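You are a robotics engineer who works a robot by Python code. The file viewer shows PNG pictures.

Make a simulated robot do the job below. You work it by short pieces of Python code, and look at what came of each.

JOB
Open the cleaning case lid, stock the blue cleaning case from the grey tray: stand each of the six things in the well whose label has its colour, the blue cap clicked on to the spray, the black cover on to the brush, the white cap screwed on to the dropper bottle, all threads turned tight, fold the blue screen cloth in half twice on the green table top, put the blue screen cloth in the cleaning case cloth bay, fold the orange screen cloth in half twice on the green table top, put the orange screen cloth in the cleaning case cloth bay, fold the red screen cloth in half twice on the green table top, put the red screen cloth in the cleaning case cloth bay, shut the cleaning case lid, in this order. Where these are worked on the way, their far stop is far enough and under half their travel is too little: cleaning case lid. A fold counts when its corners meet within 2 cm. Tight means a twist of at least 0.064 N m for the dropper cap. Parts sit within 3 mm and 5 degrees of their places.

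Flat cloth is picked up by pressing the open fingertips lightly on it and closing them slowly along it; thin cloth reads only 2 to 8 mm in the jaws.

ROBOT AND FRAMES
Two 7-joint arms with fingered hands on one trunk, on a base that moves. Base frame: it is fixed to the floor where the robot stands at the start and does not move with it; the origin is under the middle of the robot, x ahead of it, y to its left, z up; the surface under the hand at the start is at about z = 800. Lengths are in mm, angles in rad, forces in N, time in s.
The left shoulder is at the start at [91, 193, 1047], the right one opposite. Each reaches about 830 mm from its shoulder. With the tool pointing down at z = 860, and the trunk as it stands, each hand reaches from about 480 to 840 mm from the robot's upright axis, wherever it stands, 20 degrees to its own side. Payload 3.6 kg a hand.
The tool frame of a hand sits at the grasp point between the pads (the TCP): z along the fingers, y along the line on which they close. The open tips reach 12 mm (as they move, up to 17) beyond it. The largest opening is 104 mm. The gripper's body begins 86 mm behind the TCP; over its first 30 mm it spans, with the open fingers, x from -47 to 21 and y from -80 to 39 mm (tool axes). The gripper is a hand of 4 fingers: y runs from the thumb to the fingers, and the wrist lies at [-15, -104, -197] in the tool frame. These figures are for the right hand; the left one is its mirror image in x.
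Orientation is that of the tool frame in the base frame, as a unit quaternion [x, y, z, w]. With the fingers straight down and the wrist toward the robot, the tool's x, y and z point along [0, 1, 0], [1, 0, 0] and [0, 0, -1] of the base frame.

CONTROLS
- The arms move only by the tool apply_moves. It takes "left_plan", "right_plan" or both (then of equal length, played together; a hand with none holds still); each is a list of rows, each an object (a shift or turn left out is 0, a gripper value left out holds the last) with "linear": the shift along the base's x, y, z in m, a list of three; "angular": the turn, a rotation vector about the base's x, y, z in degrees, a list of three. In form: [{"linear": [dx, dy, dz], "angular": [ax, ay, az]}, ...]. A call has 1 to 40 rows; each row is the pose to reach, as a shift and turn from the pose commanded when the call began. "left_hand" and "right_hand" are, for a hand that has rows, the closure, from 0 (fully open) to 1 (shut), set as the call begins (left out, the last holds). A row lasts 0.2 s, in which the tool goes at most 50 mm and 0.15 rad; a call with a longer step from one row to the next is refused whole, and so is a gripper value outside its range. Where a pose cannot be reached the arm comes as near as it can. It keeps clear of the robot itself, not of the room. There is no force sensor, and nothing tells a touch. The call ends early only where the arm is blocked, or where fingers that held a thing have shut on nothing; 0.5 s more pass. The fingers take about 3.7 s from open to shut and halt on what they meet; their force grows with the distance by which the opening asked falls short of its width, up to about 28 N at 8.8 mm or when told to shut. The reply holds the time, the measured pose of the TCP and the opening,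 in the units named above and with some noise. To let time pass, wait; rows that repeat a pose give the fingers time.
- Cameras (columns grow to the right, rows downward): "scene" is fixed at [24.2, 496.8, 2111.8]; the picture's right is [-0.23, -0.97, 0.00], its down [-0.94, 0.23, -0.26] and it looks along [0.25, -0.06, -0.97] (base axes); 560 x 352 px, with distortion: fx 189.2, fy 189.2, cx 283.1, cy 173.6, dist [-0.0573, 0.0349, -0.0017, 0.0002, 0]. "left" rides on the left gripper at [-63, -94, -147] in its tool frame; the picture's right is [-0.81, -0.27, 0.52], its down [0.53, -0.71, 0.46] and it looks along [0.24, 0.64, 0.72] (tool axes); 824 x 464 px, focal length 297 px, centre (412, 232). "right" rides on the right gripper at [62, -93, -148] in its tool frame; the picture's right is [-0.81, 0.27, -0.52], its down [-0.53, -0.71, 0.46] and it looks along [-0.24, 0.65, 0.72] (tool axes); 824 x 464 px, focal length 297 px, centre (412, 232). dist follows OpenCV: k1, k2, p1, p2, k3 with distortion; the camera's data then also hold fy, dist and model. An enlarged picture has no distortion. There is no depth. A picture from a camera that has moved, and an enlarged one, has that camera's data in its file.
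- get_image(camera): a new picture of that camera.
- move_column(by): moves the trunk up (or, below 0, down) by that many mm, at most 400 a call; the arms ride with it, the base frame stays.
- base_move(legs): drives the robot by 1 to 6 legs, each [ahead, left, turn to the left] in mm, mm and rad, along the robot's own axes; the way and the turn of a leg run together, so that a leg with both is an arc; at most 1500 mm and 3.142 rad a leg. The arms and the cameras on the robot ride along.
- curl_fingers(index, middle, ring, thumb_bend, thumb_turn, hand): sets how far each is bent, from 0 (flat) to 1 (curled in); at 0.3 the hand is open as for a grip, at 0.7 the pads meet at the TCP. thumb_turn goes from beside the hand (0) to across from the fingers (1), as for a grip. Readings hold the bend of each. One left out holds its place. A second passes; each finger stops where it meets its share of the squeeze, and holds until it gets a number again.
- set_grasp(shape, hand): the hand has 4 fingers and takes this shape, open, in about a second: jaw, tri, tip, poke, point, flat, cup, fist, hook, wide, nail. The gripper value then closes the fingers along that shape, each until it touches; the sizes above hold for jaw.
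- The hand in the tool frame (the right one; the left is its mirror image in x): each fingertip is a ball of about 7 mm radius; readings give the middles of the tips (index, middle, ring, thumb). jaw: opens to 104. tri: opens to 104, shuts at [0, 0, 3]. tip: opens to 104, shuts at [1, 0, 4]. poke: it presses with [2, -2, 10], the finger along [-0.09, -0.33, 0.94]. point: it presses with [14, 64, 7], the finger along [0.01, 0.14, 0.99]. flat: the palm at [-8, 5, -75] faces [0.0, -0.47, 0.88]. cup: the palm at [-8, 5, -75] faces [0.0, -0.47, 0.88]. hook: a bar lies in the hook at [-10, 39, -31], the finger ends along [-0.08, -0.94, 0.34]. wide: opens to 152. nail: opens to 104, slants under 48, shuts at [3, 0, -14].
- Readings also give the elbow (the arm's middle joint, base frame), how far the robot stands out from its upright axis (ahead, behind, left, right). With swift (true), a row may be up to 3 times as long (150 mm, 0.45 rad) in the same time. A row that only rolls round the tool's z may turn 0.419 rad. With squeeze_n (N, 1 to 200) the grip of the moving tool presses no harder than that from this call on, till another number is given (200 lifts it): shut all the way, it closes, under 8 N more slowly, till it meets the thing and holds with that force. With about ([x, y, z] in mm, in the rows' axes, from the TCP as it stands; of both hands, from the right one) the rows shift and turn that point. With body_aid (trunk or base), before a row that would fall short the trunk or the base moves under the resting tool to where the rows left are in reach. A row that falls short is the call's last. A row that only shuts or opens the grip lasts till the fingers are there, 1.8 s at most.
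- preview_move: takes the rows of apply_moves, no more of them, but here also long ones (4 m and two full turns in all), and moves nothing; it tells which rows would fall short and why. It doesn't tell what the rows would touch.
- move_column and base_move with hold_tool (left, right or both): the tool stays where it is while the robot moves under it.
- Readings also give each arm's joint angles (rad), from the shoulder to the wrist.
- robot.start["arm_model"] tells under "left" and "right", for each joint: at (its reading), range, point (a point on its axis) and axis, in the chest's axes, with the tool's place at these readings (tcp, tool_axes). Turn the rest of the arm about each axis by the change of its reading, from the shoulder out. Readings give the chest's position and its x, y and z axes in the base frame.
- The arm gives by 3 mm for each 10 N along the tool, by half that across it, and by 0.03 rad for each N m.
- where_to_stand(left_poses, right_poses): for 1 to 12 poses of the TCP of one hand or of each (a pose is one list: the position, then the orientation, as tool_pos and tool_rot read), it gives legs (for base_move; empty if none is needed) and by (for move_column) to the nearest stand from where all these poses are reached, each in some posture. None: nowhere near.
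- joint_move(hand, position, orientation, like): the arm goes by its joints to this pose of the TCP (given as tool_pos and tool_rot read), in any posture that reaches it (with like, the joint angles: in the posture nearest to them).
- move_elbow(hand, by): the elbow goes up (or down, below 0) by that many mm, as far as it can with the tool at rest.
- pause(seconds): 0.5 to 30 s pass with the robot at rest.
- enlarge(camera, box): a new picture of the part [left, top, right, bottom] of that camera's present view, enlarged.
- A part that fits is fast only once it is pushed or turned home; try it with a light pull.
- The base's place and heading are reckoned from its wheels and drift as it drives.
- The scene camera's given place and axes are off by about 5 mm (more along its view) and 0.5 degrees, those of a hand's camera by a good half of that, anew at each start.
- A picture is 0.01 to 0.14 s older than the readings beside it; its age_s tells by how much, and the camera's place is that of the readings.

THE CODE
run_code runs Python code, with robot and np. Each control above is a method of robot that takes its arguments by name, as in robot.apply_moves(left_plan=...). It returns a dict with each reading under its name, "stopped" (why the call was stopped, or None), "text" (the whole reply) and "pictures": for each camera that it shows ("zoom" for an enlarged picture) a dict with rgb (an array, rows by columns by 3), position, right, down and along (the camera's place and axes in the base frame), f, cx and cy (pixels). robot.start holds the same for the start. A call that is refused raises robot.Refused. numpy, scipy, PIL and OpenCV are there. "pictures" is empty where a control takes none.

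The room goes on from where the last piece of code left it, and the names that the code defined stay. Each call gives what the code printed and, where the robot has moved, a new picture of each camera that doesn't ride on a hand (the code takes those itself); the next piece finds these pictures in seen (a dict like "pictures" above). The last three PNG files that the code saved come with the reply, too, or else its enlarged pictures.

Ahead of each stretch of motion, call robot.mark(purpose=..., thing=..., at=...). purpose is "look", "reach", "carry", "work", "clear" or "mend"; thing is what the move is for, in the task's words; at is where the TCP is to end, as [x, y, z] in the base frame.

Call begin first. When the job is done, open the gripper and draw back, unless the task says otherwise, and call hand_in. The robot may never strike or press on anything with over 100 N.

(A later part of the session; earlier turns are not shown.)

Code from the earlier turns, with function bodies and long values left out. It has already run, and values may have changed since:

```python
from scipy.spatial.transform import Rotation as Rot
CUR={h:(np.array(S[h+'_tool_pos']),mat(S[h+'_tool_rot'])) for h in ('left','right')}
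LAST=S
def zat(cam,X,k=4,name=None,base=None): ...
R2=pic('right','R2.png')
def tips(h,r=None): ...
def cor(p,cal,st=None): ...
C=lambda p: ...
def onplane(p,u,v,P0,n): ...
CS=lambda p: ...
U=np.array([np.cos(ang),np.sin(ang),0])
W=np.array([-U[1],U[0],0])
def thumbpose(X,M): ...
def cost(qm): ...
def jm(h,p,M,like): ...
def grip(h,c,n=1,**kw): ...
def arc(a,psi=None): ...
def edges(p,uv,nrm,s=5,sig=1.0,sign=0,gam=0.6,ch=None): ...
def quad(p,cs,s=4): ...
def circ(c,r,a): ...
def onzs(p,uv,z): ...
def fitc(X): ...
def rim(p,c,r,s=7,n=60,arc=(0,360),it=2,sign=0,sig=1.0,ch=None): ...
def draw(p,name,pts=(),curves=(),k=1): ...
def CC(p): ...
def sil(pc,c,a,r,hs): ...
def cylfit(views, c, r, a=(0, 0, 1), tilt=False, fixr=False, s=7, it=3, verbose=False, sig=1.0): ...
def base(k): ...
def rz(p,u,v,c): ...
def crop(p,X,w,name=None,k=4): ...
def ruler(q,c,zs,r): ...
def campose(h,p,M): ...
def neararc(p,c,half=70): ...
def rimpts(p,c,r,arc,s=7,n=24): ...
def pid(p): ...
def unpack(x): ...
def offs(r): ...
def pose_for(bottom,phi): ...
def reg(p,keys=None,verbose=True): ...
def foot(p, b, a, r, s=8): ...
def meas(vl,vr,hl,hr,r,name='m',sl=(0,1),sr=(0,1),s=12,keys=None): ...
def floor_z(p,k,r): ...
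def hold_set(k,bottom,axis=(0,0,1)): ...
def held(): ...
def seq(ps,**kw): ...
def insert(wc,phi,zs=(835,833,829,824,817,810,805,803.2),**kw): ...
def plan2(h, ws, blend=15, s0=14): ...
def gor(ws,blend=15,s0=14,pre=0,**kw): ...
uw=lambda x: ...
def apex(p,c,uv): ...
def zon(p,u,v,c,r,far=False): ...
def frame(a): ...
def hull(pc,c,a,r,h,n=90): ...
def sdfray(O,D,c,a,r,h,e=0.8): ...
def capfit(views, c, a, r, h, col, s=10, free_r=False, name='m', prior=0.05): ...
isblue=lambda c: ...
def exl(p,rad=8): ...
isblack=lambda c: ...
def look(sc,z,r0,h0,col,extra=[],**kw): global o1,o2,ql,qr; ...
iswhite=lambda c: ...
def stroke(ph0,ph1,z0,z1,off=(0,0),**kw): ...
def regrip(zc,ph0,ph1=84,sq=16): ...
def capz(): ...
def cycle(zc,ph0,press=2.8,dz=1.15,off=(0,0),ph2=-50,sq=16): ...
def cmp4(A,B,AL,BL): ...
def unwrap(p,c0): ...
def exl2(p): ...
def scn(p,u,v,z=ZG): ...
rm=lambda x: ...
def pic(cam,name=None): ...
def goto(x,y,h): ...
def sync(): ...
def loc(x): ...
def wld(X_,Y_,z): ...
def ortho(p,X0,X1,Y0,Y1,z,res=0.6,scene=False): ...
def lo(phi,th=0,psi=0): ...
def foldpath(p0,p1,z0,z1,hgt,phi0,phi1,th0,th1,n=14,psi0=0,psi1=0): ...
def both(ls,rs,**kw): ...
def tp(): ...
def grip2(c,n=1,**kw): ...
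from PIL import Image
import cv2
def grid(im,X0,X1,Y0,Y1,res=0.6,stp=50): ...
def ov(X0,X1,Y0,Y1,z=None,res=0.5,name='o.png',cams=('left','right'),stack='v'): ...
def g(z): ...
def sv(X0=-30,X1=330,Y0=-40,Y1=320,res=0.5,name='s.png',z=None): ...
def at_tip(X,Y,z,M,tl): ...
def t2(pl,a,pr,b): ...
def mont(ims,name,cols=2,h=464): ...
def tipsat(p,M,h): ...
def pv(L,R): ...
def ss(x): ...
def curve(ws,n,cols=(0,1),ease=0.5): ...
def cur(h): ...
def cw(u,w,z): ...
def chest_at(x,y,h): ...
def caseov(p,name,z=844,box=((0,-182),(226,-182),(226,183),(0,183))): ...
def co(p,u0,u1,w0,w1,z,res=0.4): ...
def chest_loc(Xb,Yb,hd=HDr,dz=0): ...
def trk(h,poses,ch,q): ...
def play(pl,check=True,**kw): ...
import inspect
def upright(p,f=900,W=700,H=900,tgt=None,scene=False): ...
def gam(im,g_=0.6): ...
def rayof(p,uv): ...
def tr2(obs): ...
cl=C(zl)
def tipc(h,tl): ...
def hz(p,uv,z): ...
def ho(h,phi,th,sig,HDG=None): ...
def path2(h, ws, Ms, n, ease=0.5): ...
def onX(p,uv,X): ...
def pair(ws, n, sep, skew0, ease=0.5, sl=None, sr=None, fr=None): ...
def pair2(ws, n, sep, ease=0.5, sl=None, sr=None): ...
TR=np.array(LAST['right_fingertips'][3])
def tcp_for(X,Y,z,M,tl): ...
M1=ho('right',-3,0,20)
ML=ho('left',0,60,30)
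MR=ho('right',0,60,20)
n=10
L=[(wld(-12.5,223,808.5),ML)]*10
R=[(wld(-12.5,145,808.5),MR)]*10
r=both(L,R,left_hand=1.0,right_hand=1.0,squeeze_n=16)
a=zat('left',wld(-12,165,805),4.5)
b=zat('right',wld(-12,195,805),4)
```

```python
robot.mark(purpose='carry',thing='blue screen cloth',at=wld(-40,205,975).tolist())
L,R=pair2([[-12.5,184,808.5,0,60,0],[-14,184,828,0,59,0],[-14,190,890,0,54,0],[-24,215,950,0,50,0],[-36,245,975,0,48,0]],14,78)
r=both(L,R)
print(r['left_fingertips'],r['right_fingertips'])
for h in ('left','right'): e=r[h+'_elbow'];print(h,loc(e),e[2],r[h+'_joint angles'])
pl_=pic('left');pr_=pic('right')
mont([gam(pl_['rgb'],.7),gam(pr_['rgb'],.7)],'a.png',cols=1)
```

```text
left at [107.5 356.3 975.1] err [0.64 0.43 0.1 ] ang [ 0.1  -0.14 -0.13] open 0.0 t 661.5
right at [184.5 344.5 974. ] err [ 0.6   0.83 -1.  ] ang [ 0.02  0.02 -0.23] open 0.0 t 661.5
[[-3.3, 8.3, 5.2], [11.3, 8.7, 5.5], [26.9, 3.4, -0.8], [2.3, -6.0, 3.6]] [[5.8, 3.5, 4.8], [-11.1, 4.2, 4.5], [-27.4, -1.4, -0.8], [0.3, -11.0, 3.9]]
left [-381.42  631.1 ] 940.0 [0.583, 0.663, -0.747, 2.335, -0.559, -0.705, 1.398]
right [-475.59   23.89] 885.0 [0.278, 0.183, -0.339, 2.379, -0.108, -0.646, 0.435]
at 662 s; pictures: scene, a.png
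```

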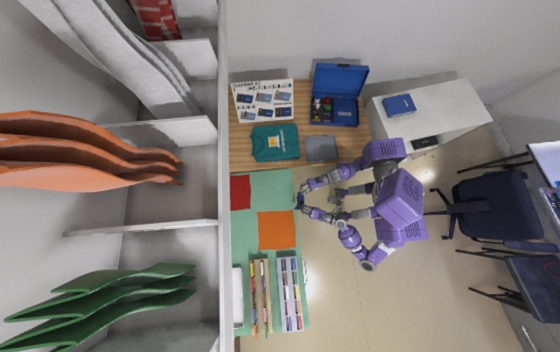

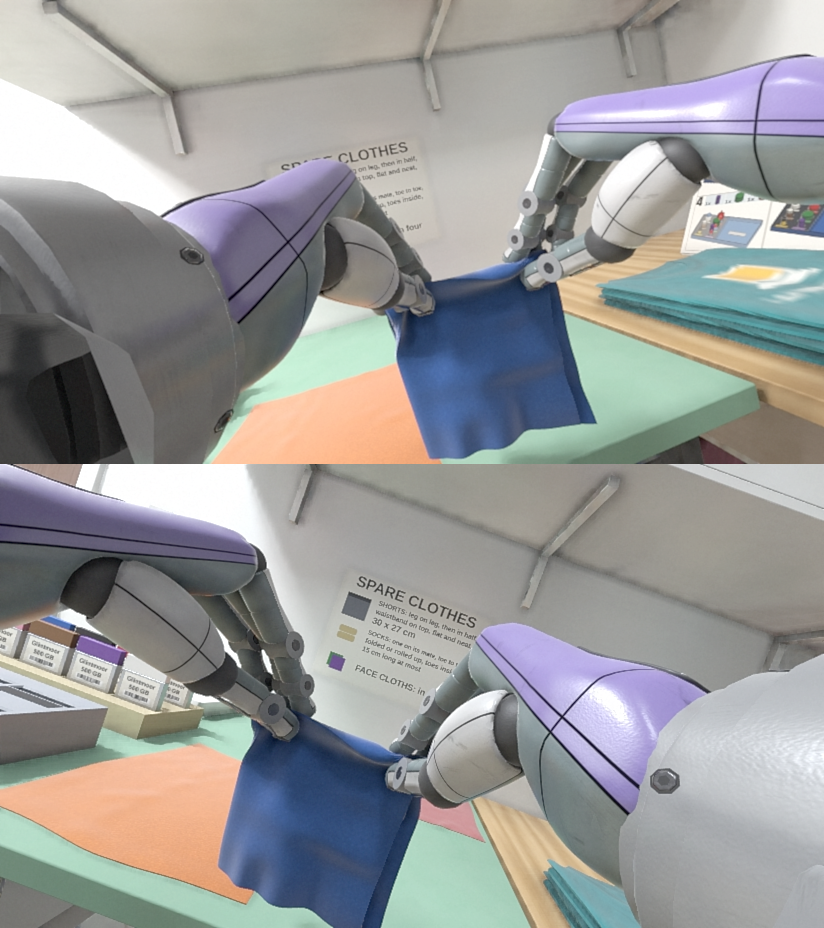

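```python
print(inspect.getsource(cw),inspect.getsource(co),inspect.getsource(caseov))
b=cw(-514,-76,0);print(b)
robot.mark(purpose='carry',thing='blue screen cloth',at=cw(-40,-121,975).tolist())
r=goto(b[0],b[1],np.radians(-17.04-1.3));sync()
def cl(x): x=np.array(x,float);return np.array([(x-cw(0,0,0))@U,(x-cw(0,0,0))@W,x[2]])
print(cl(CUR['left'][0]),cl(CUR['right'][0]),r['left_opening'],r['right_opening'])
pl_=pic('left');pr_=pic('right')
mont([gam(pl_['rgb'],.7),gam(pr_['rgb'],.7)],'a.png',cols=1)
```

```text
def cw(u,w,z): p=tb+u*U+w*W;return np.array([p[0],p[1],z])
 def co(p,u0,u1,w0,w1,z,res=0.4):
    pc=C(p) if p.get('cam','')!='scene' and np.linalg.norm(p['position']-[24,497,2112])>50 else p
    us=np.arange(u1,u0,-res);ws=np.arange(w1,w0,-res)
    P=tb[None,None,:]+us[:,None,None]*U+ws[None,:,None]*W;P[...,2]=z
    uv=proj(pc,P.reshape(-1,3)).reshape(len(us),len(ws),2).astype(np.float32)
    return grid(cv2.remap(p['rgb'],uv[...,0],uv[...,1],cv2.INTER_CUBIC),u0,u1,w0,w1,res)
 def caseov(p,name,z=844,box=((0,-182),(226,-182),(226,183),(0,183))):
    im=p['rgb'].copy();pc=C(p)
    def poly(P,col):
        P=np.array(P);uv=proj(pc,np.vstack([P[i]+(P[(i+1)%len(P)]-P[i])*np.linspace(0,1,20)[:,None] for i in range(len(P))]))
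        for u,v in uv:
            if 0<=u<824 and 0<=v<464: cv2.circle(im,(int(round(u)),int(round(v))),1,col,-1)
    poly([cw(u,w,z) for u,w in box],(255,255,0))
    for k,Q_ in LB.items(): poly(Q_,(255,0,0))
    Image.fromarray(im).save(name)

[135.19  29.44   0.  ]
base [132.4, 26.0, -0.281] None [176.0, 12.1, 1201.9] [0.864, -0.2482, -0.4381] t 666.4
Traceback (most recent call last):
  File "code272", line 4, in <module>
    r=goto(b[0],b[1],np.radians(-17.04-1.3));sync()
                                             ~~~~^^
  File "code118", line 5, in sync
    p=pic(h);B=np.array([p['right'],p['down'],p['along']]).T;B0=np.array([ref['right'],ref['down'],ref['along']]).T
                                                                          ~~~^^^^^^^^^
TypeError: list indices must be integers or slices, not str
at 667 s; pictures: scene
```

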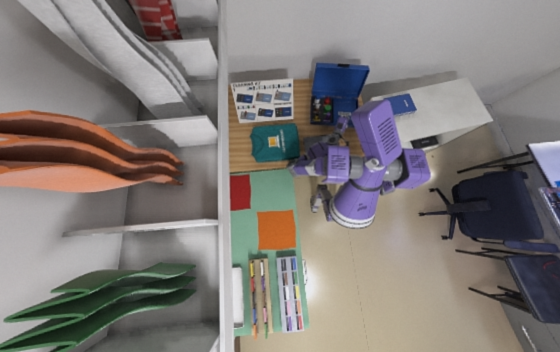

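```python
SYNCREF={'left':pl_,'right':R2}
def sync():
    for h in ('left','right'):
        ref=SYNCREF[h];p=pic(h);B=np.array([p['right'],p['down'],p['along']]).T;B0=np.array([ref['right'],ref['down'],ref['along']]).T
        p0,M0=ref['tool'];T=B@B0.T;M=Rot.from_matrix(T@M0).as_matrix();q=p['position']-T@(ref['position']-p0)
        print(h,'moved since',(q-CUR[h][0]).round(1));CUR[h]=(q,M)
sync()
def cl(x): x=np.array(x,float);return np.array([(x-cw(0,0,0))@U,(x-cw(0,0,0))@W,x[2]])
print(cl(CUR['left'][0]),cl(CUR['right'][0]),r['left_opening'],r['right_opening'])
pl_=pic('left');pr_=pic('right')
caseov(pl_,'t1.png');caseov(pr_,'t2.png')
mont([gam(np.array(Image.open('t1.png')),.7),gam(np.array(Image.open('t2.png')),.7)],'a.png',cols=1)
import os;os.remove('t1.png');os.remove('t2.png')
```

```text
left moved since [ 1.  -0.4 -0.3]
right moved since [-0.1 -0.7 -0.2]
[-44.17 -44.05 975.18] [ -41.67 -121.87  974.33] 0.0 0.0
at 667 s; pictures: a.png
```

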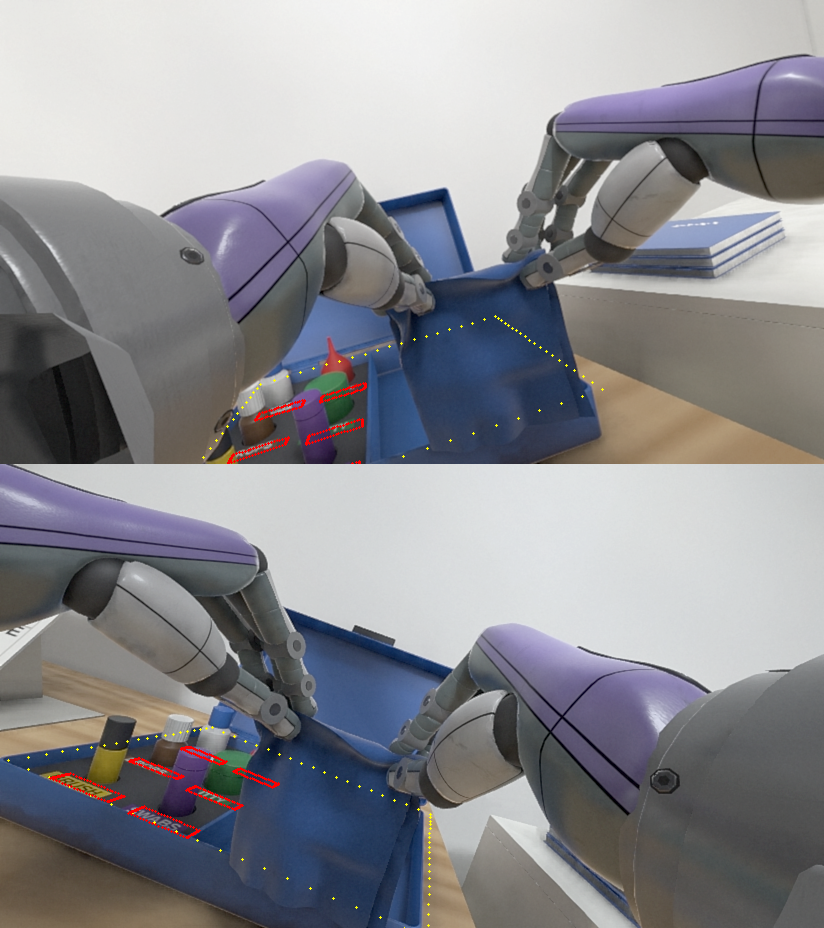

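```python
a=co(pl_,-40,260,-220,220,844,0.55);b=co(pr_,-40,260,-220,220,844,0.55)
Image.fromarray(gam(np.vstack([a,b]),.7)).save('a.png')
```

```text
at 667 s; pictures: a.png
```

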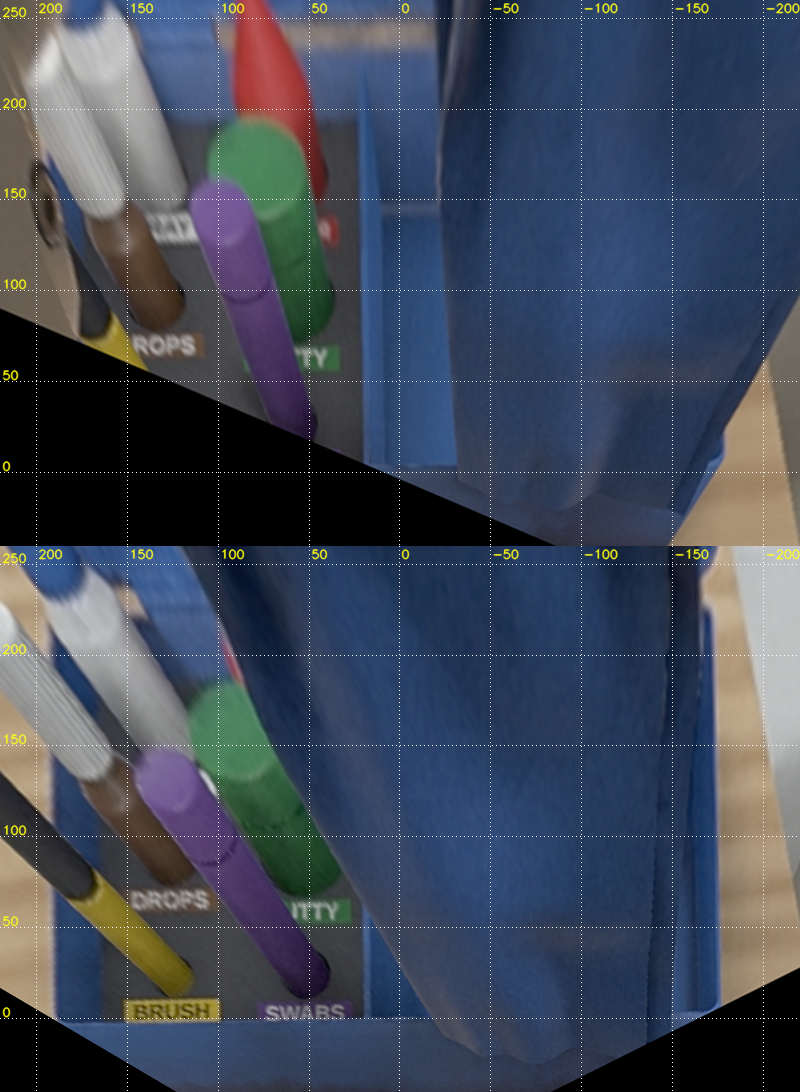

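```python
HU=-17.04
def pairc(ws,n,sep,ease=0.5):
    # rows: u,w,z,theta,sigL,sigR,yaw
    Wc=curve(ws,n,cols=(0,1,2),ease=ease);L=[];R=[]
    for u,w,z,th,sl,sr,yw in Wc:
        a=np.radians(yw);d=np.array([-np.sin(a),np.cos(a)])*sep/2
        L.append((cw(u+d[0],w+d[1],z),ho('left',yw,th,sl,HU)));R.append((cw(u-d[0],w-d[1],z),ho('right',yw,th,sr,HU)))
    return L,R
robot.mark(purpose='carry',thing='blue screen cloth',at=cw(122,-119,848).tolist())
L,R=pairc([[-43,-83,974.7,48,30,20,2],[-32,-81,935,42,28,21,1],[18,-80,914,29,25,23,0],[70,-80,888,12,23,24,0],[104,-80,861,-2,22,24,0],[122,-80,848,-10,22,24,0]],20,78)
r=both(L,R)
for h in ('left','right'): e=r[h+'_elbow'];print(h,cl(e),r[h+'_joint angles'])
pl_=pic('left');pr_=pic('right')
mont([gam(pl_['rgb'],.7),gam(pr_['rgb'],.7)],'a.png',cols=1)
```

```text
left at [ 752.8 -124.6  848.2] err [-0.73 -1.15  0.2 ] ang [ 0.03 -0.09 -0.27] open 0.0 t 671.7
right at [ 731.1 -197.   848.3] err [0.42 1.02 0.3 ] ang [ 0.24 -0.31  0.13] open 0.0 t 671.7
left [-197.75  195.12 1033.  ] [1.415, 0.33, -0.96, 1.182, 0.866, -1.075, 0.782]
right [-216.27 -317.82  987.  ] [1.215, 0.202, -0.511, 1.227, 0.614, -1.234, 0.593]
at 672 s; pictures: scene, a.png
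```

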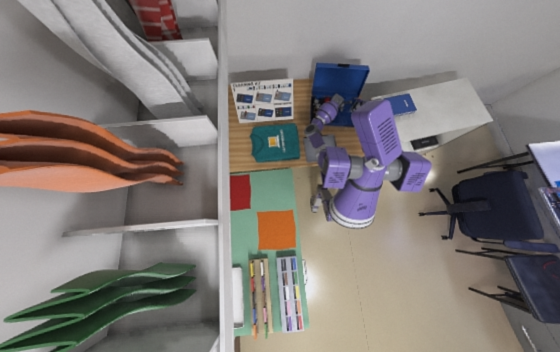

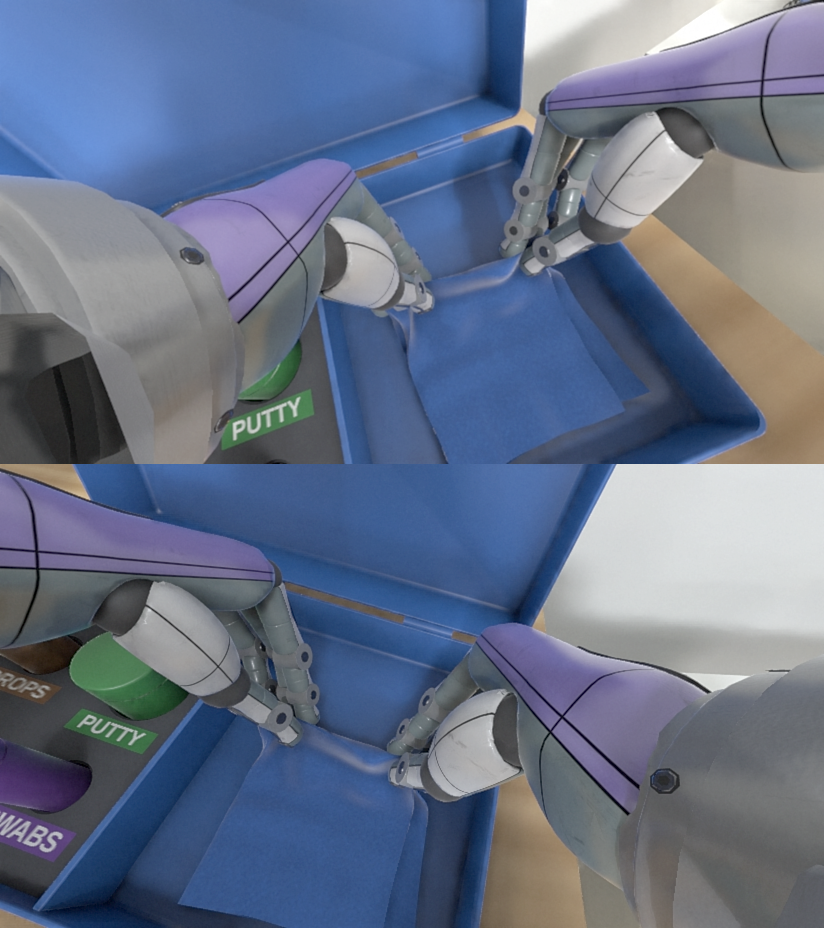

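```python
robot.mark(purpose='clear',thing='blue screen cloth',at=cw(105,-119,890).tolist())
L,R=pairc([[122,-80,848,-10,22,24,0],[129,-80,850,-10,22,24,0]],5,78)
L_,R_=pairc([[129,-80,850,-10,22,24,0],[124,-80,872,-6,22,24,0],[100,-80,895,0,22,24,0]],6,78)
r=both(L+L_,R+R_,left_hand=0.7,right_hand=0.7)
pl_=pic('left');pr_=pic('right')
mont([gam(pl_['rgb'],.7),gam(pr_['rgb'],.7)],'a.png',cols=1)
a=co(pl_,-10,200,-190,30,808,0.4);b=co(pr_,-10,200,-190,30,808,0.4)
Image.fromarray(gam(np.hstack([a,b]),.7)).save('o.png')
a=zat('left',cw(40,-135,808),4);b=zat('right',cw(60,-135,808),4)
mont([gam(a['rgb'],.7),gam(b['rgb'],.7)],'b.png',cols=1)
```

```text
left at [ 732.  -117.   895.1] err [-0.5  0.   0.1] ang [ 0.31 -0.1   0.15] open 31.2 t 674.8
right at [ 709.9 -191.7  895.2] err [ 0.26 -0.12  0.2 ] ang [ 0.27 -0.01 -0.33] open 32.5 t 674.8
at 675 s; pictures: scene, a.png, o.png, b.png
```

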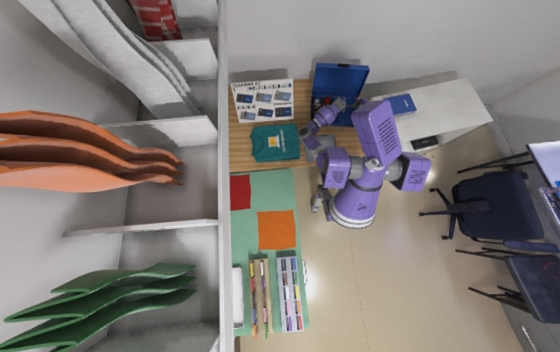

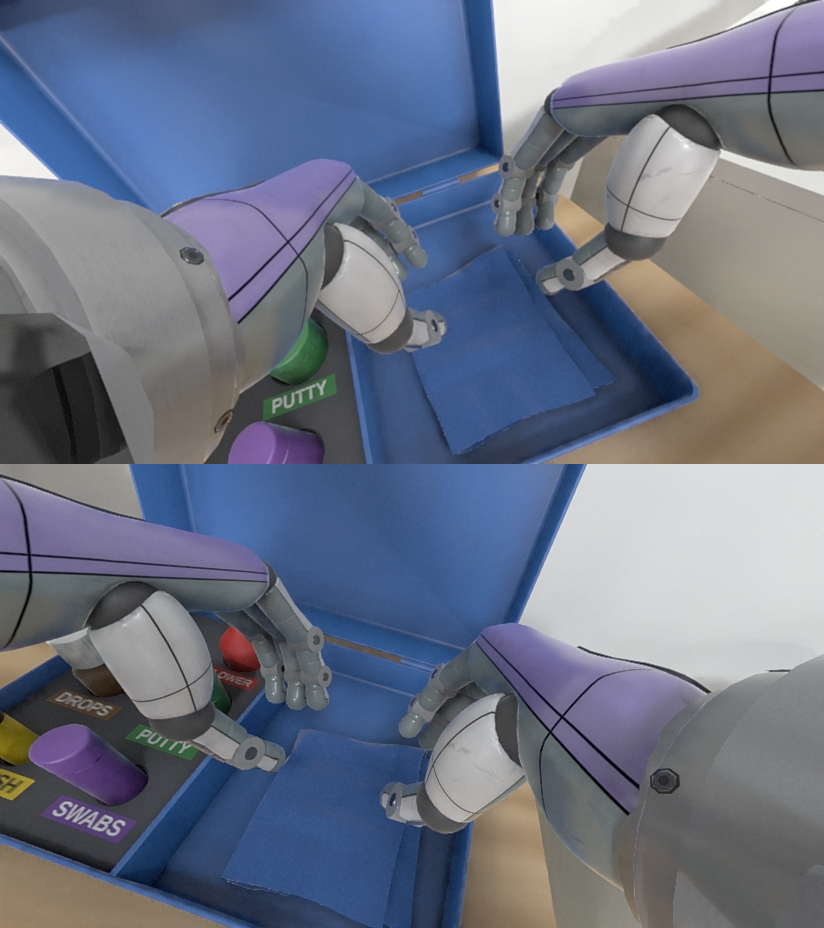

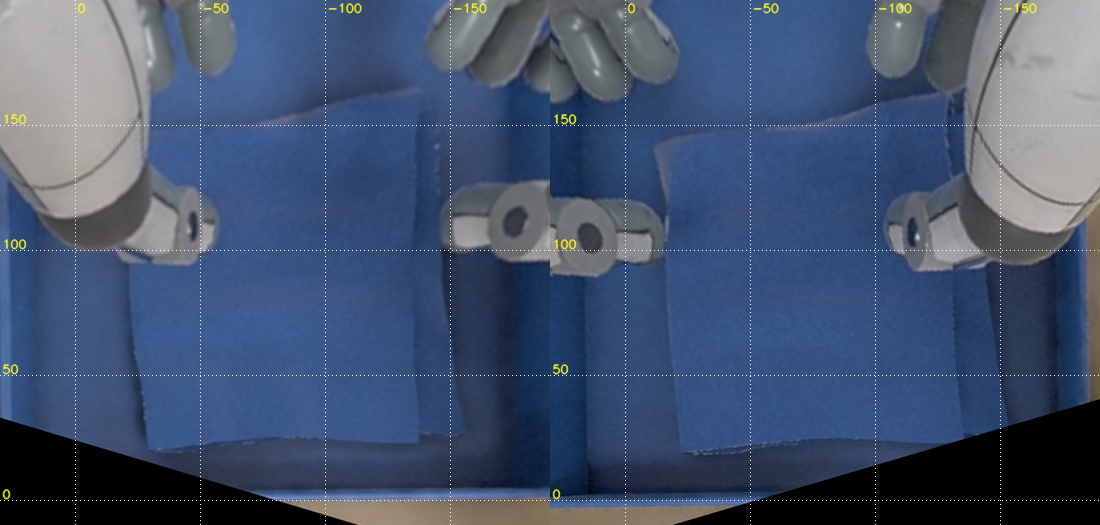

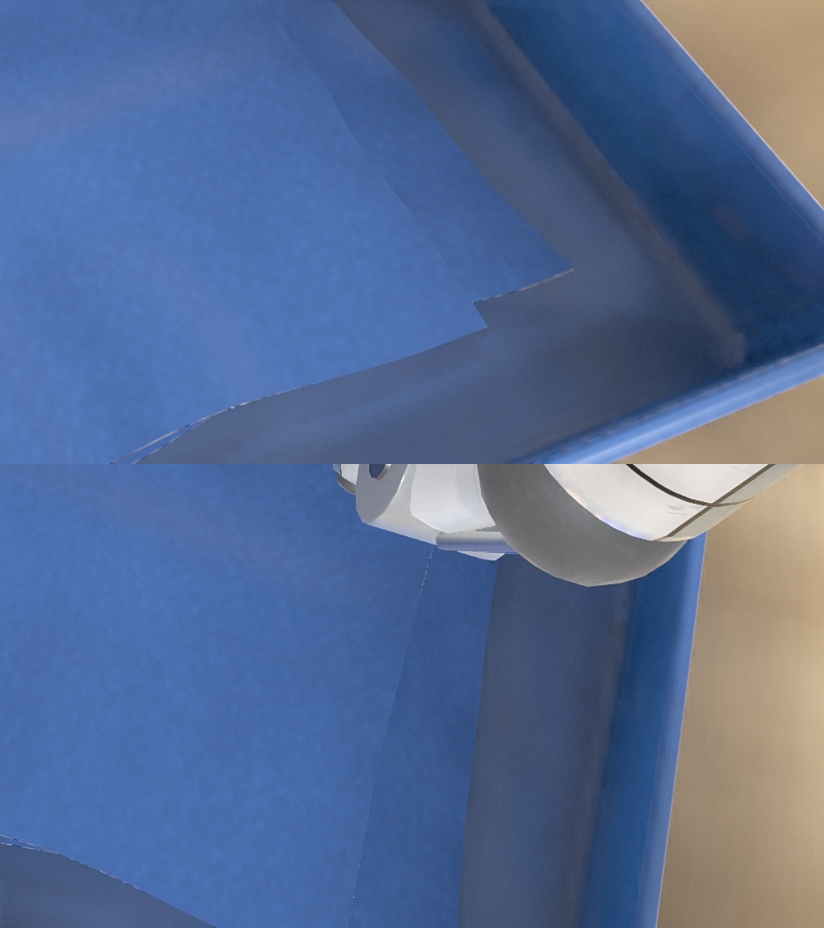

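```python
def enh(im,lo_=1,hi_=99,s=1.2):
    g_=cv2.GaussianBlur(im.astype(np.float32).sum(2),(0,0),s);a,b=np.percentile(g_,[lo_,hi_]);return np.repeat((np.clip((g_-a)/(b-a),0,1)*255).astype(np.uint8)[...,None],3,2)
def avgz(cam,X,k,n=4):
    zs_=[zat(cam,X,k) for _ in range(n)];z=dict(zs_[0]);z['rgb']=np.mean([q['rgb'] for q in zs_],0).astype(np.uint8);return z
a=avgz('left',cw(42,-135,806),6);b=avgz('right',cw(50,-135,806),6);c=avgz('left',cw(28,-70,806),5)
mont([enh(a['rgb']),enh(b['rgb']),enh(c['rgb'])],'a.png',cols=1)
```

```text
at 675 s; pictures: a.png
```

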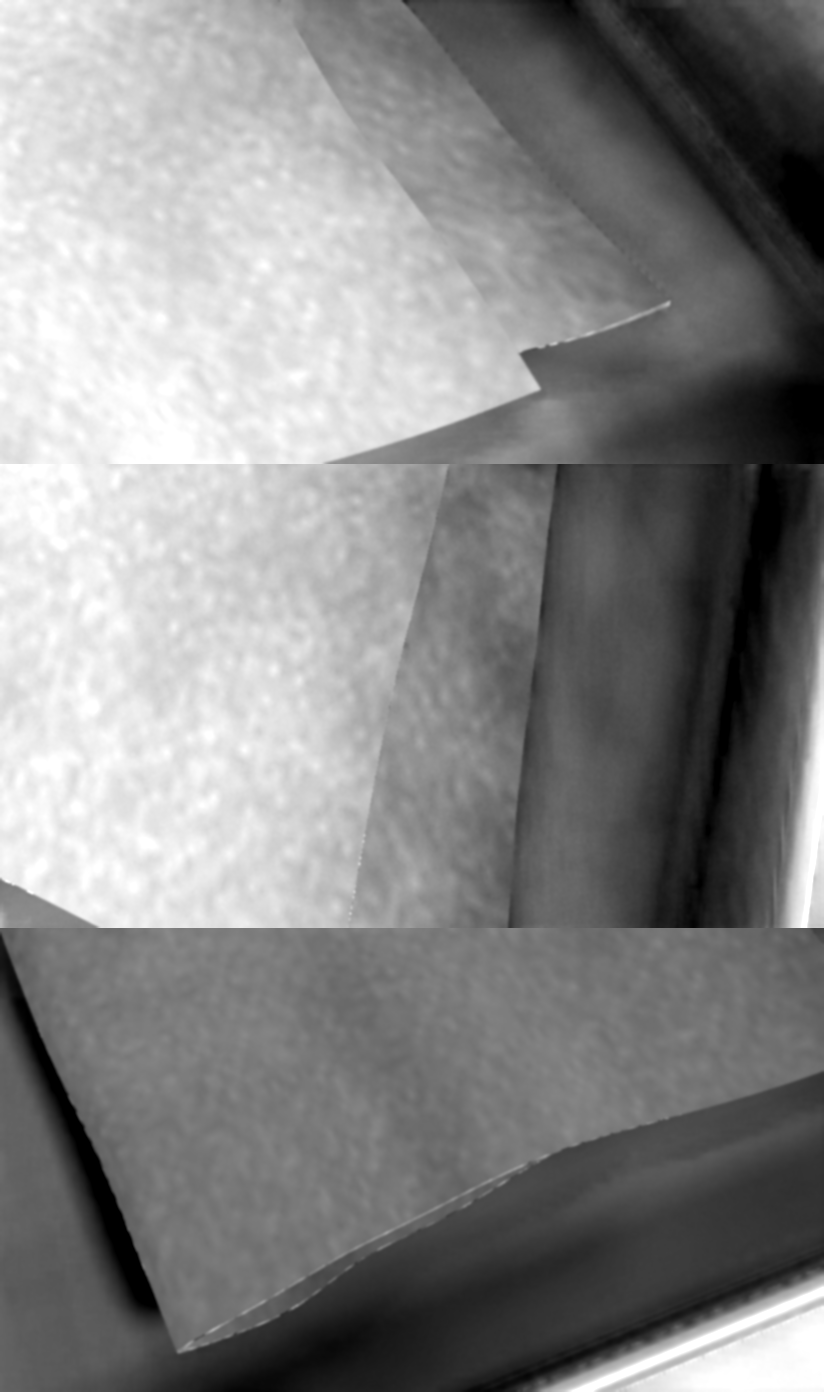

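```python
robot.mark(purpose='work',thing='blue screen cloth',at=cw(92,-130,824).tolist())
TR=np.array(LAST['right_fingertips'][3]);print(TR)
def pathw(h,Ps,Ms,n,ease=0.5):
    return path2(h,[np.r_[loc(p),p[2]] for p in Ps],Ms,n,ease)
def ctip(u,w,z,M,tl): return (cw(u,w,z)-M@tl,M)
MR=ho('right',30,13,0,HU);M1=ho('right',18,8,10,HU)
R=pathw('right',[ctip(62,-138,865,M1,TR)[0],ctip(58,-145,842,MR,TR)[0],ctip(58,-145,826,MR,TR)[0]],[M1,MR,MR],8)
L=pathw('left',[cw(75,-30,905)],[ho('left',0,0,22,HU)],8)
r=both(L,R)
T=tips('right');print([cl(t).round(1) for t in T])
a=avgz('left',cw(45,-135,806),3,2);b=avgz('right',cw(45,-135,806),3,2)
mont([gam(a['rgb'],.8),gam(b['rgb'],.8)],'a.png',cols=1)
```

```text
[ -0.1 -23.9   3.4]
left at [711.2 -99.5 905.6] err [-0.62 -0.34  0.6 ] ang [ 0.23 -0.02  0.05] open 31.2 t 676.7
right at [ 684.2 -199.2  834.2] err [ 0.4  -0.22 -0.49] ang [ 0.17 -0.06 -0.03] open 32.5 t 676.7
[array([  94.1, -116.9,  835. ]), array([ 103.7, -132.1,  835.8]), array([ 111.5, -146.9,  839.4]), array([  58.4, -145.1,  825.5])]
at 677 s; pictures: scene, a.png
```

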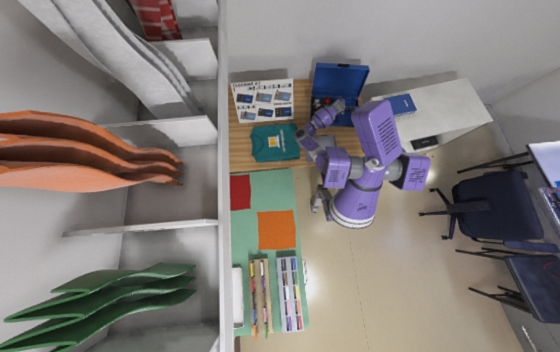

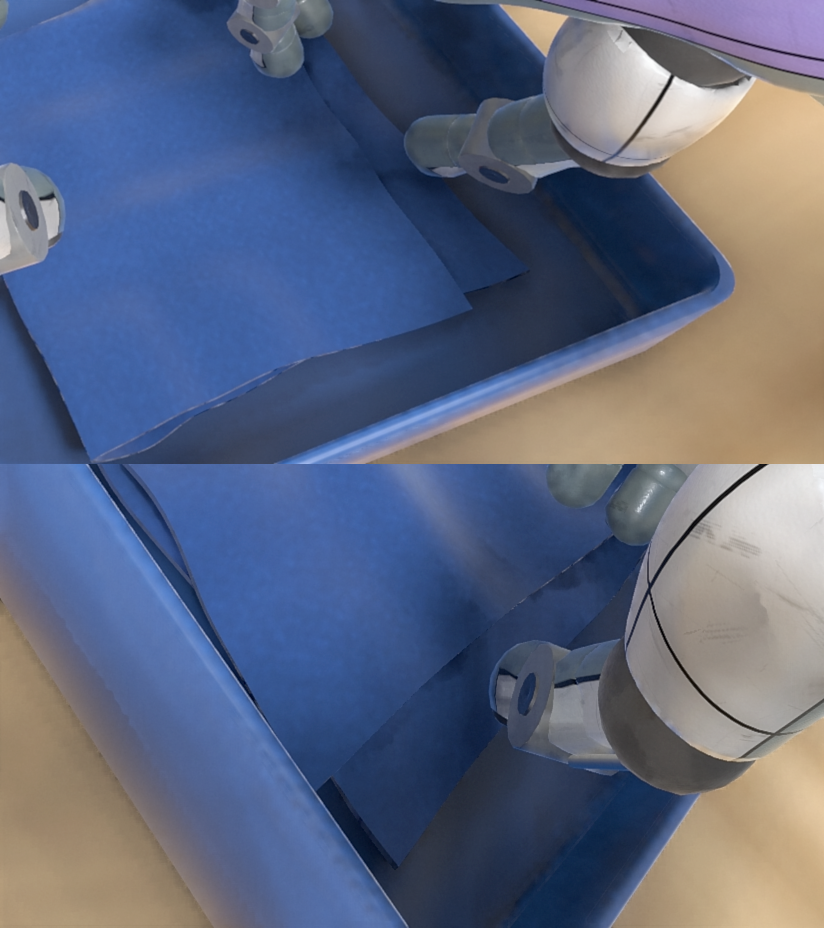

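```python
a=avgz('left',cw(30,-147,806),6,4);b=avgz('right',cw(32,-147,806),6,4);c=avgz('right',cw(30,-70,808),6,4)
mont([gam(a['rgb'],.6),gam(b['rgb'],.5),gam(c['rgb'],.5)],'a.png',cols=1)
```

```text
at 677 s; pictures: a.png
```

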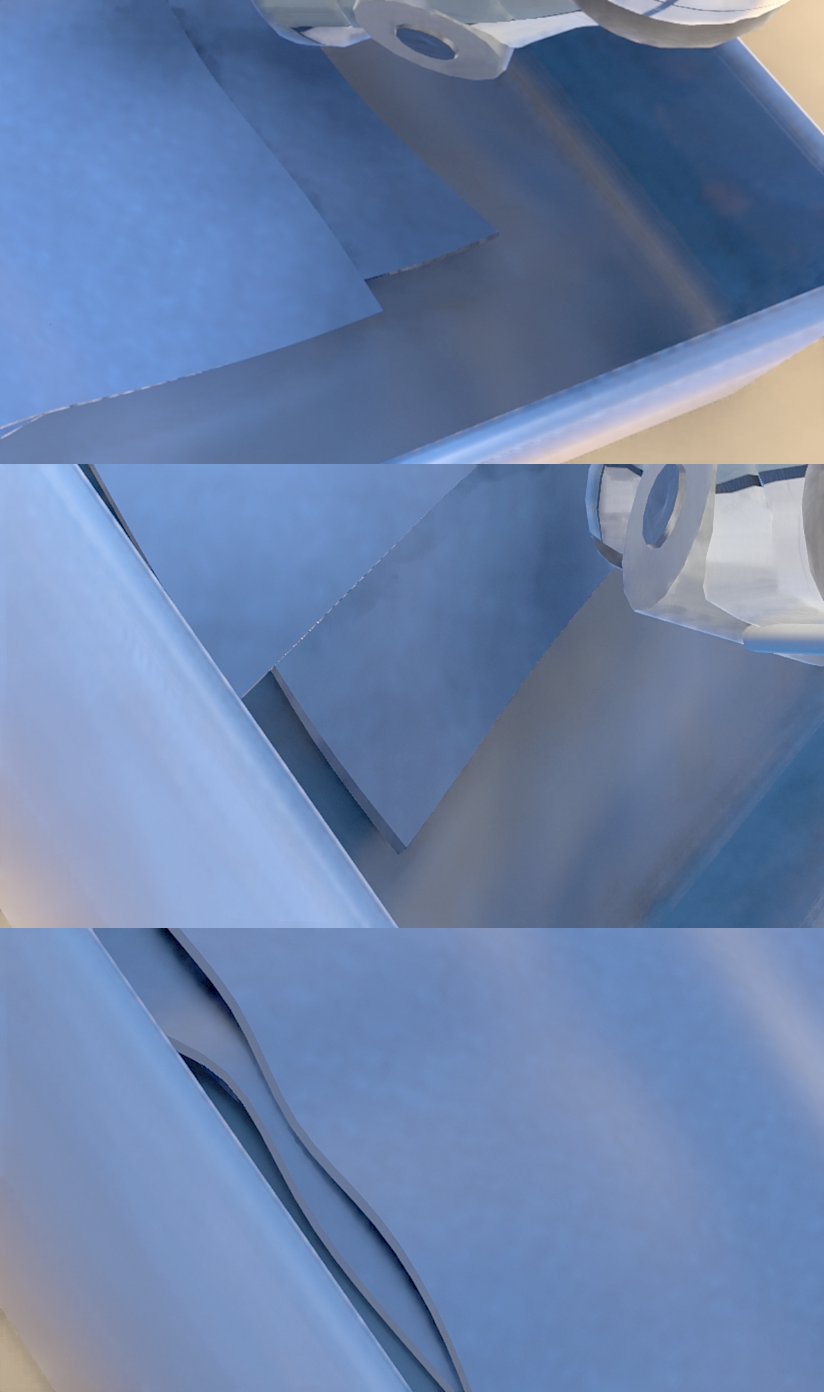

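```python
R=[ctip(58,-144,z,MR,TR) for z in (820,816.4)]
R+=[ctip(58+16*t,-144+5*t,816.4,MR,TR) for t in (.12,.35,.65,.88,1)]
r=play({'right':R})
T=tips('right');print([cl(t).round(1) for t in T])
pl_=pic('left');pr_=pic('right')
a=avgz('left',cw(45,-135,806),3.5,3);b=avgz('right',cw(45,-135,806),3.5,3)
mont([gam(a['rgb'],.7),gam(b['rgb'],.6)],'a.png',cols=1)
a=co(a,0,110,-180,-80,806,0.2);b=co(b,0,110,-180,-80,806,0.2)
Image.fromarray(gam(np.hstack([a,b]),.6)).save('o.png')
```

```text
right at [ 701.3 -197.5  825.3] err [0.45 0.43 0.21] ang [ 0.34 -0.03 -0.1 ] open 32.5 t 678.6
[array([ 109.9, -110.3,  826.1]), array([ 119.5, -125.5,  826.8]), array([ 127.3, -140.4,  830.4]), array([  74.3, -138.4,  816.6])]
at 679 s; pictures: scene, a.png, o.png
```

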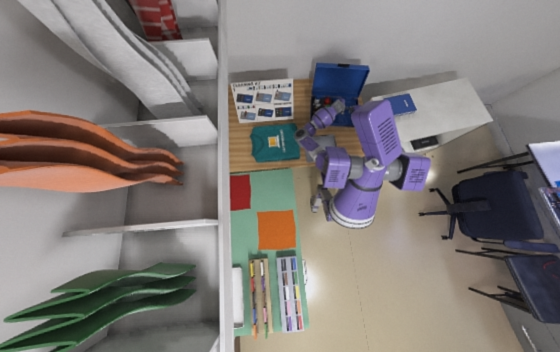

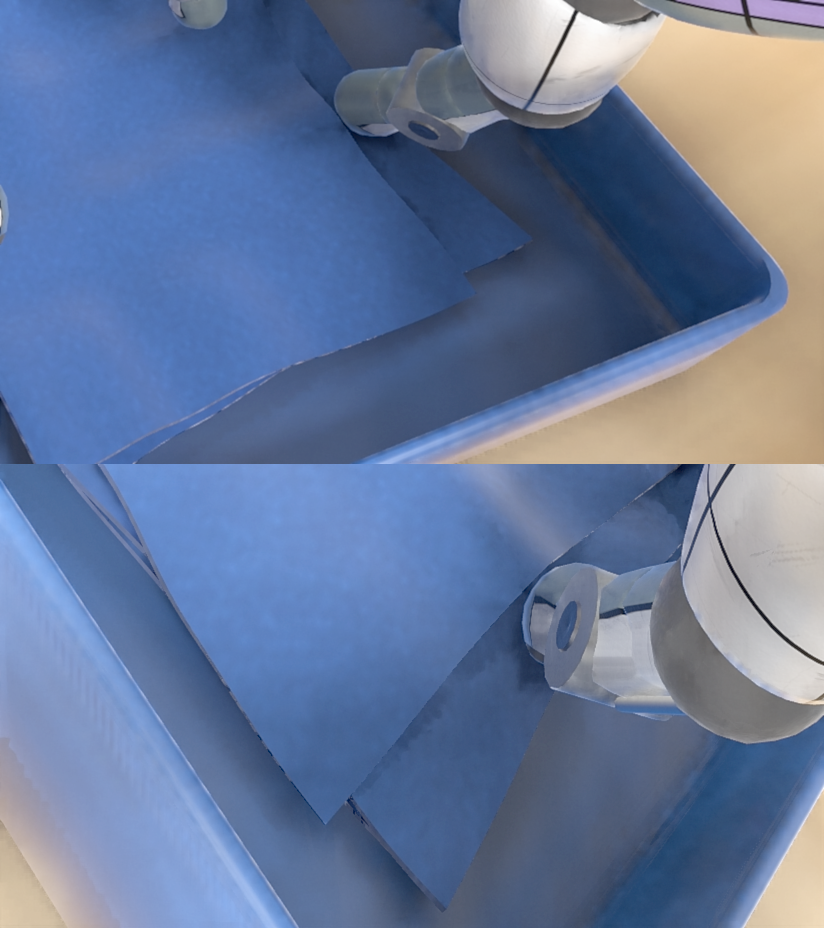

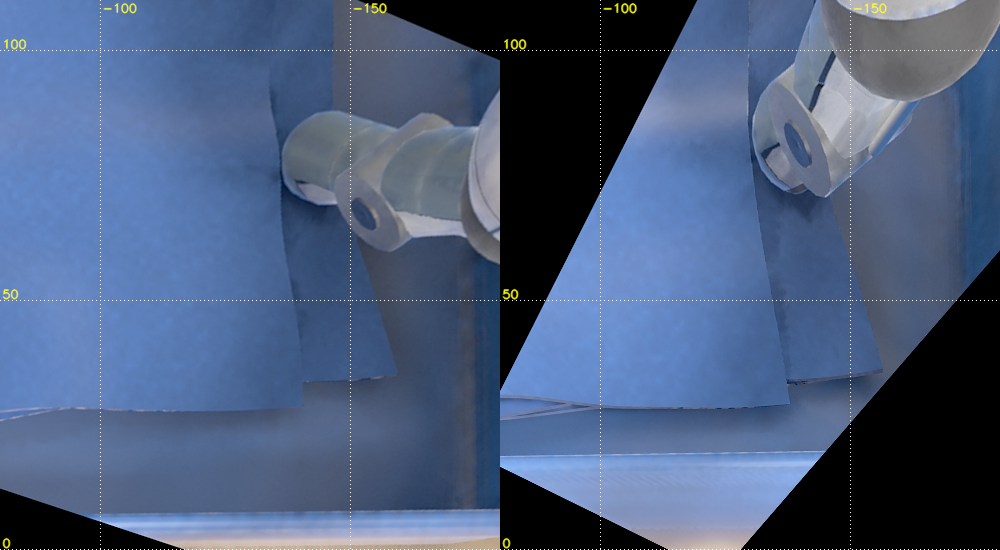

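```python
R=[ctip(74,-139,815.6,MR,TR)]+[ctip(74+10*t,-139+4*t,815.6,MR,TR) for t in (.2,.5,.8,1)]
r=play({'right':R})
T=tips('right');print([cl(t).round(1) for t in T])
def bayview(c=(48,-130),k=3.2,u1=120,w1=-70,z=806):
    a=avgz('left',cw(*c,z),k,3);b=avgz('right',cw(*c,z),k,3)
    mont([gam(a['rgb'],.7),gam(b['rgb'],.6)],'a.png',cols=1)
    a=co(a,0,u1,-180,w1,z,0.2);b=co(b,0,u1,-180,w1,z,0.2)
    Image.fromarray(gam(np.hstack([a,b]),.6)).save('o.png')
bayview()
```

```text
right at [ 712.3 -196.9  824.8] err [0.72 0.14 0.51] ang [ 0.25  0.04 -0.11] open 29.1 t 680.0
[array([ 120.3, -106.5,  825.6]), array([ 129.8, -121.7,  826.3]), array([ 137.7, -136.6,  829.9]), array([  84.8, -134.8,  816.1])]
at 680 s; pictures: scene, a.png, o.png
```

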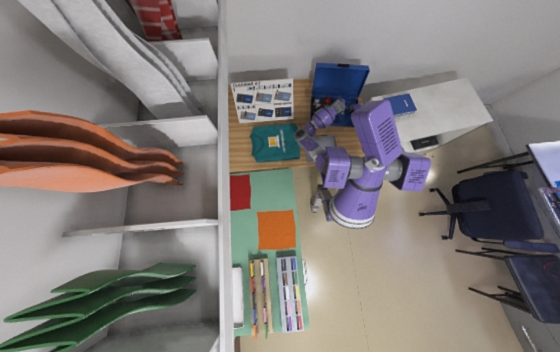

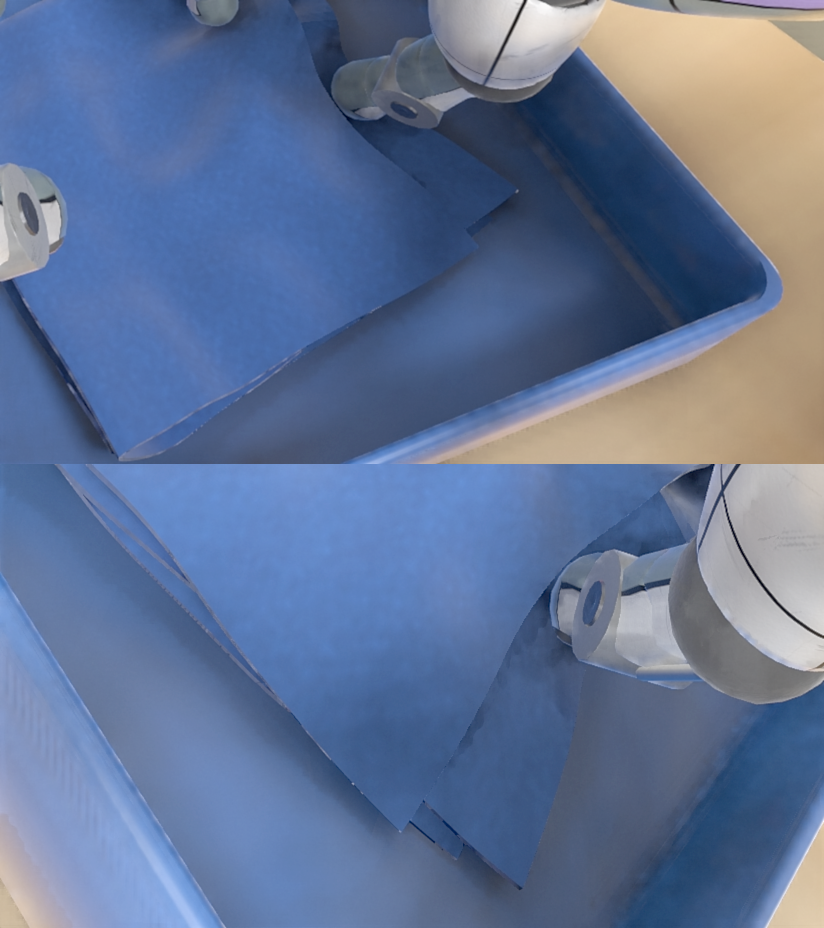

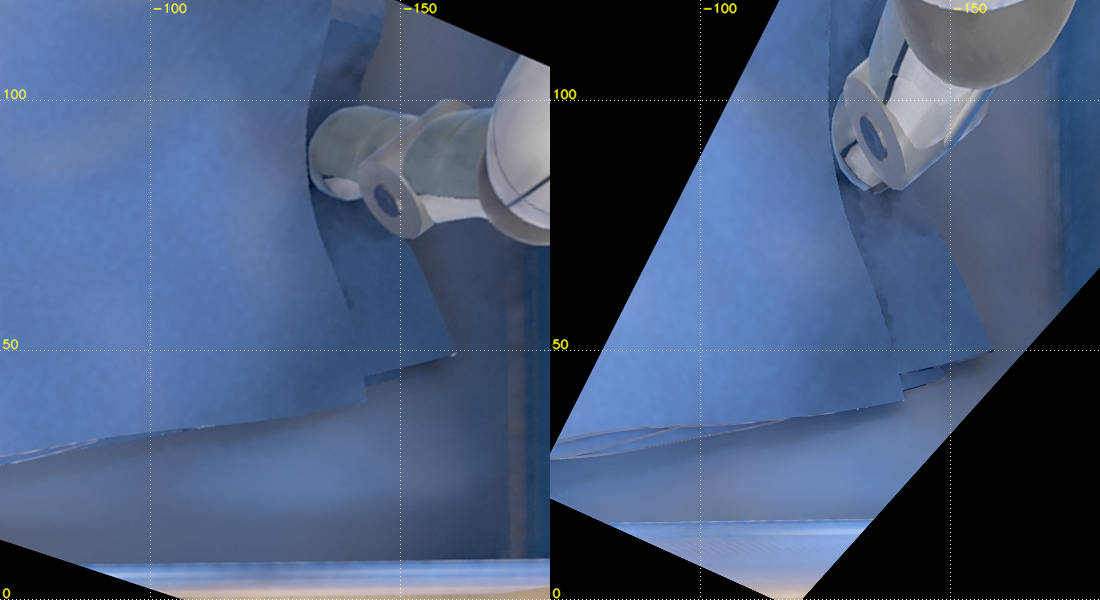

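```python
M2=ho('right',26,12,0,HU)
R=pathw('right',[ctip(83,-136,826,MR,TR)[0],ctip(68,-145,831,M2,TR)[0],ctip(56,-151,825,M2,TR)[0]],[MR,M2,M2],5)
r=play({'right':R})
T=tips('right');print([cl(t).round(1) for t in T])
bayview()
```

```text
right at [ 681.3 -205.6  833.2] err [ 0.72  0.05 -0.09] ang [ 0.29 -0.11  0.04] open 32.2 t 681.5
[array([  94.3, -125. ,  833.7]), array([ 102.8, -140.8,  834.4]), array([ 109.7, -156.2,  837.9]), array([  56.2, -150.3,  824.8])]
at 682 s; pictures: scene, a.png, o.png
```

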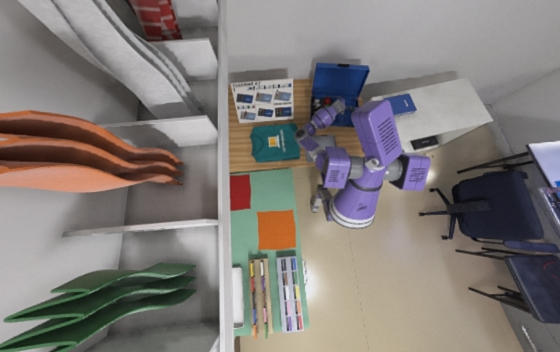

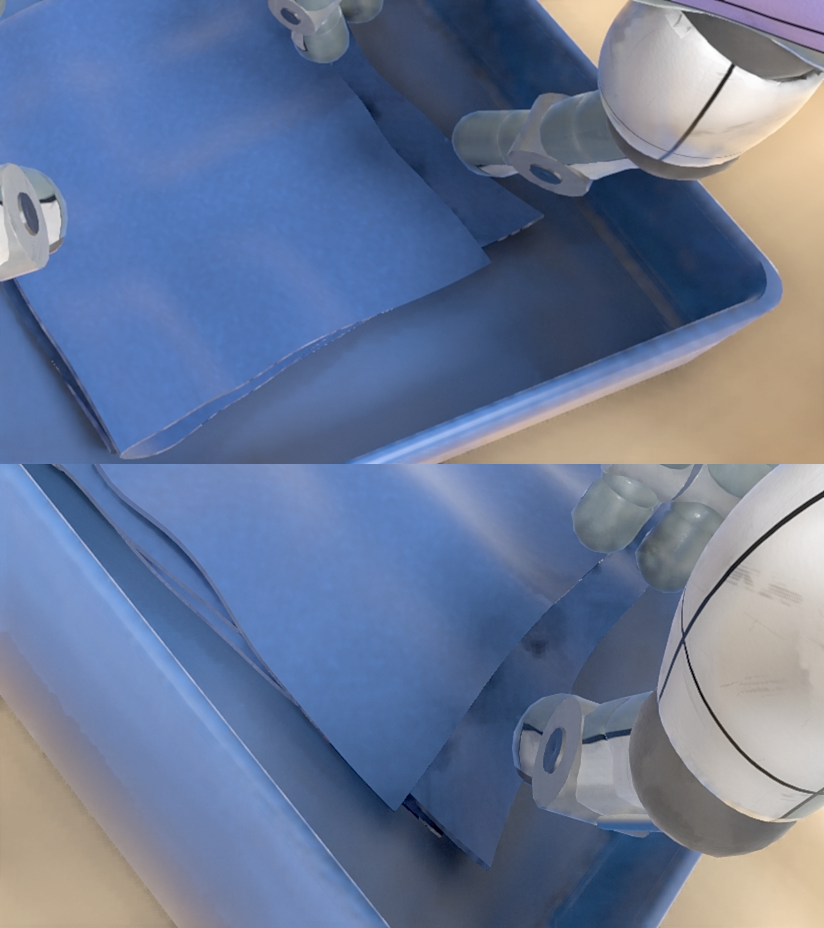

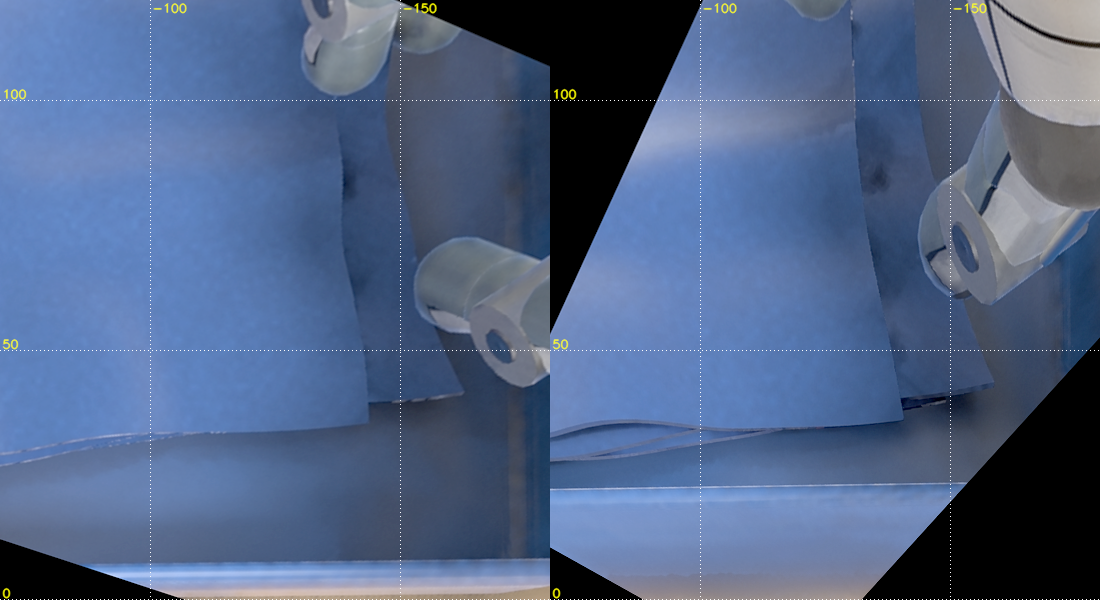

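```python
R=[ctip(51,-152,z,M2,TR) for z in (819,815.0)]
R+=[ctip(51+5*t,-152+15*t,815.0+0.6*t,M2,TR) for t in (.12,.35,.65,.88,1)]
R+=[ctip(56,-137,z,M2,TR) for z in (819,830)]+[ctip(60,-132,842,M2,TR)]
r=play({'right':R})
T=tips('right');print([cl(t).round(1) for t in T])
bayview()
```

```text
right at [ 690.7 -187.9  850.3] err [0.73 0.76 0.01] ang [ 0.21 -0.2   0.03] open 31.7 t 684.0
[array([  98.1, -105.4,  850.8]), array([ 106.6, -121.1,  851.5]), array([ 113.5, -136.5,  855.1]), array([  61.8, -130.5,  842.6])]
at 684 s; pictures: scene, a.png, o.png
```

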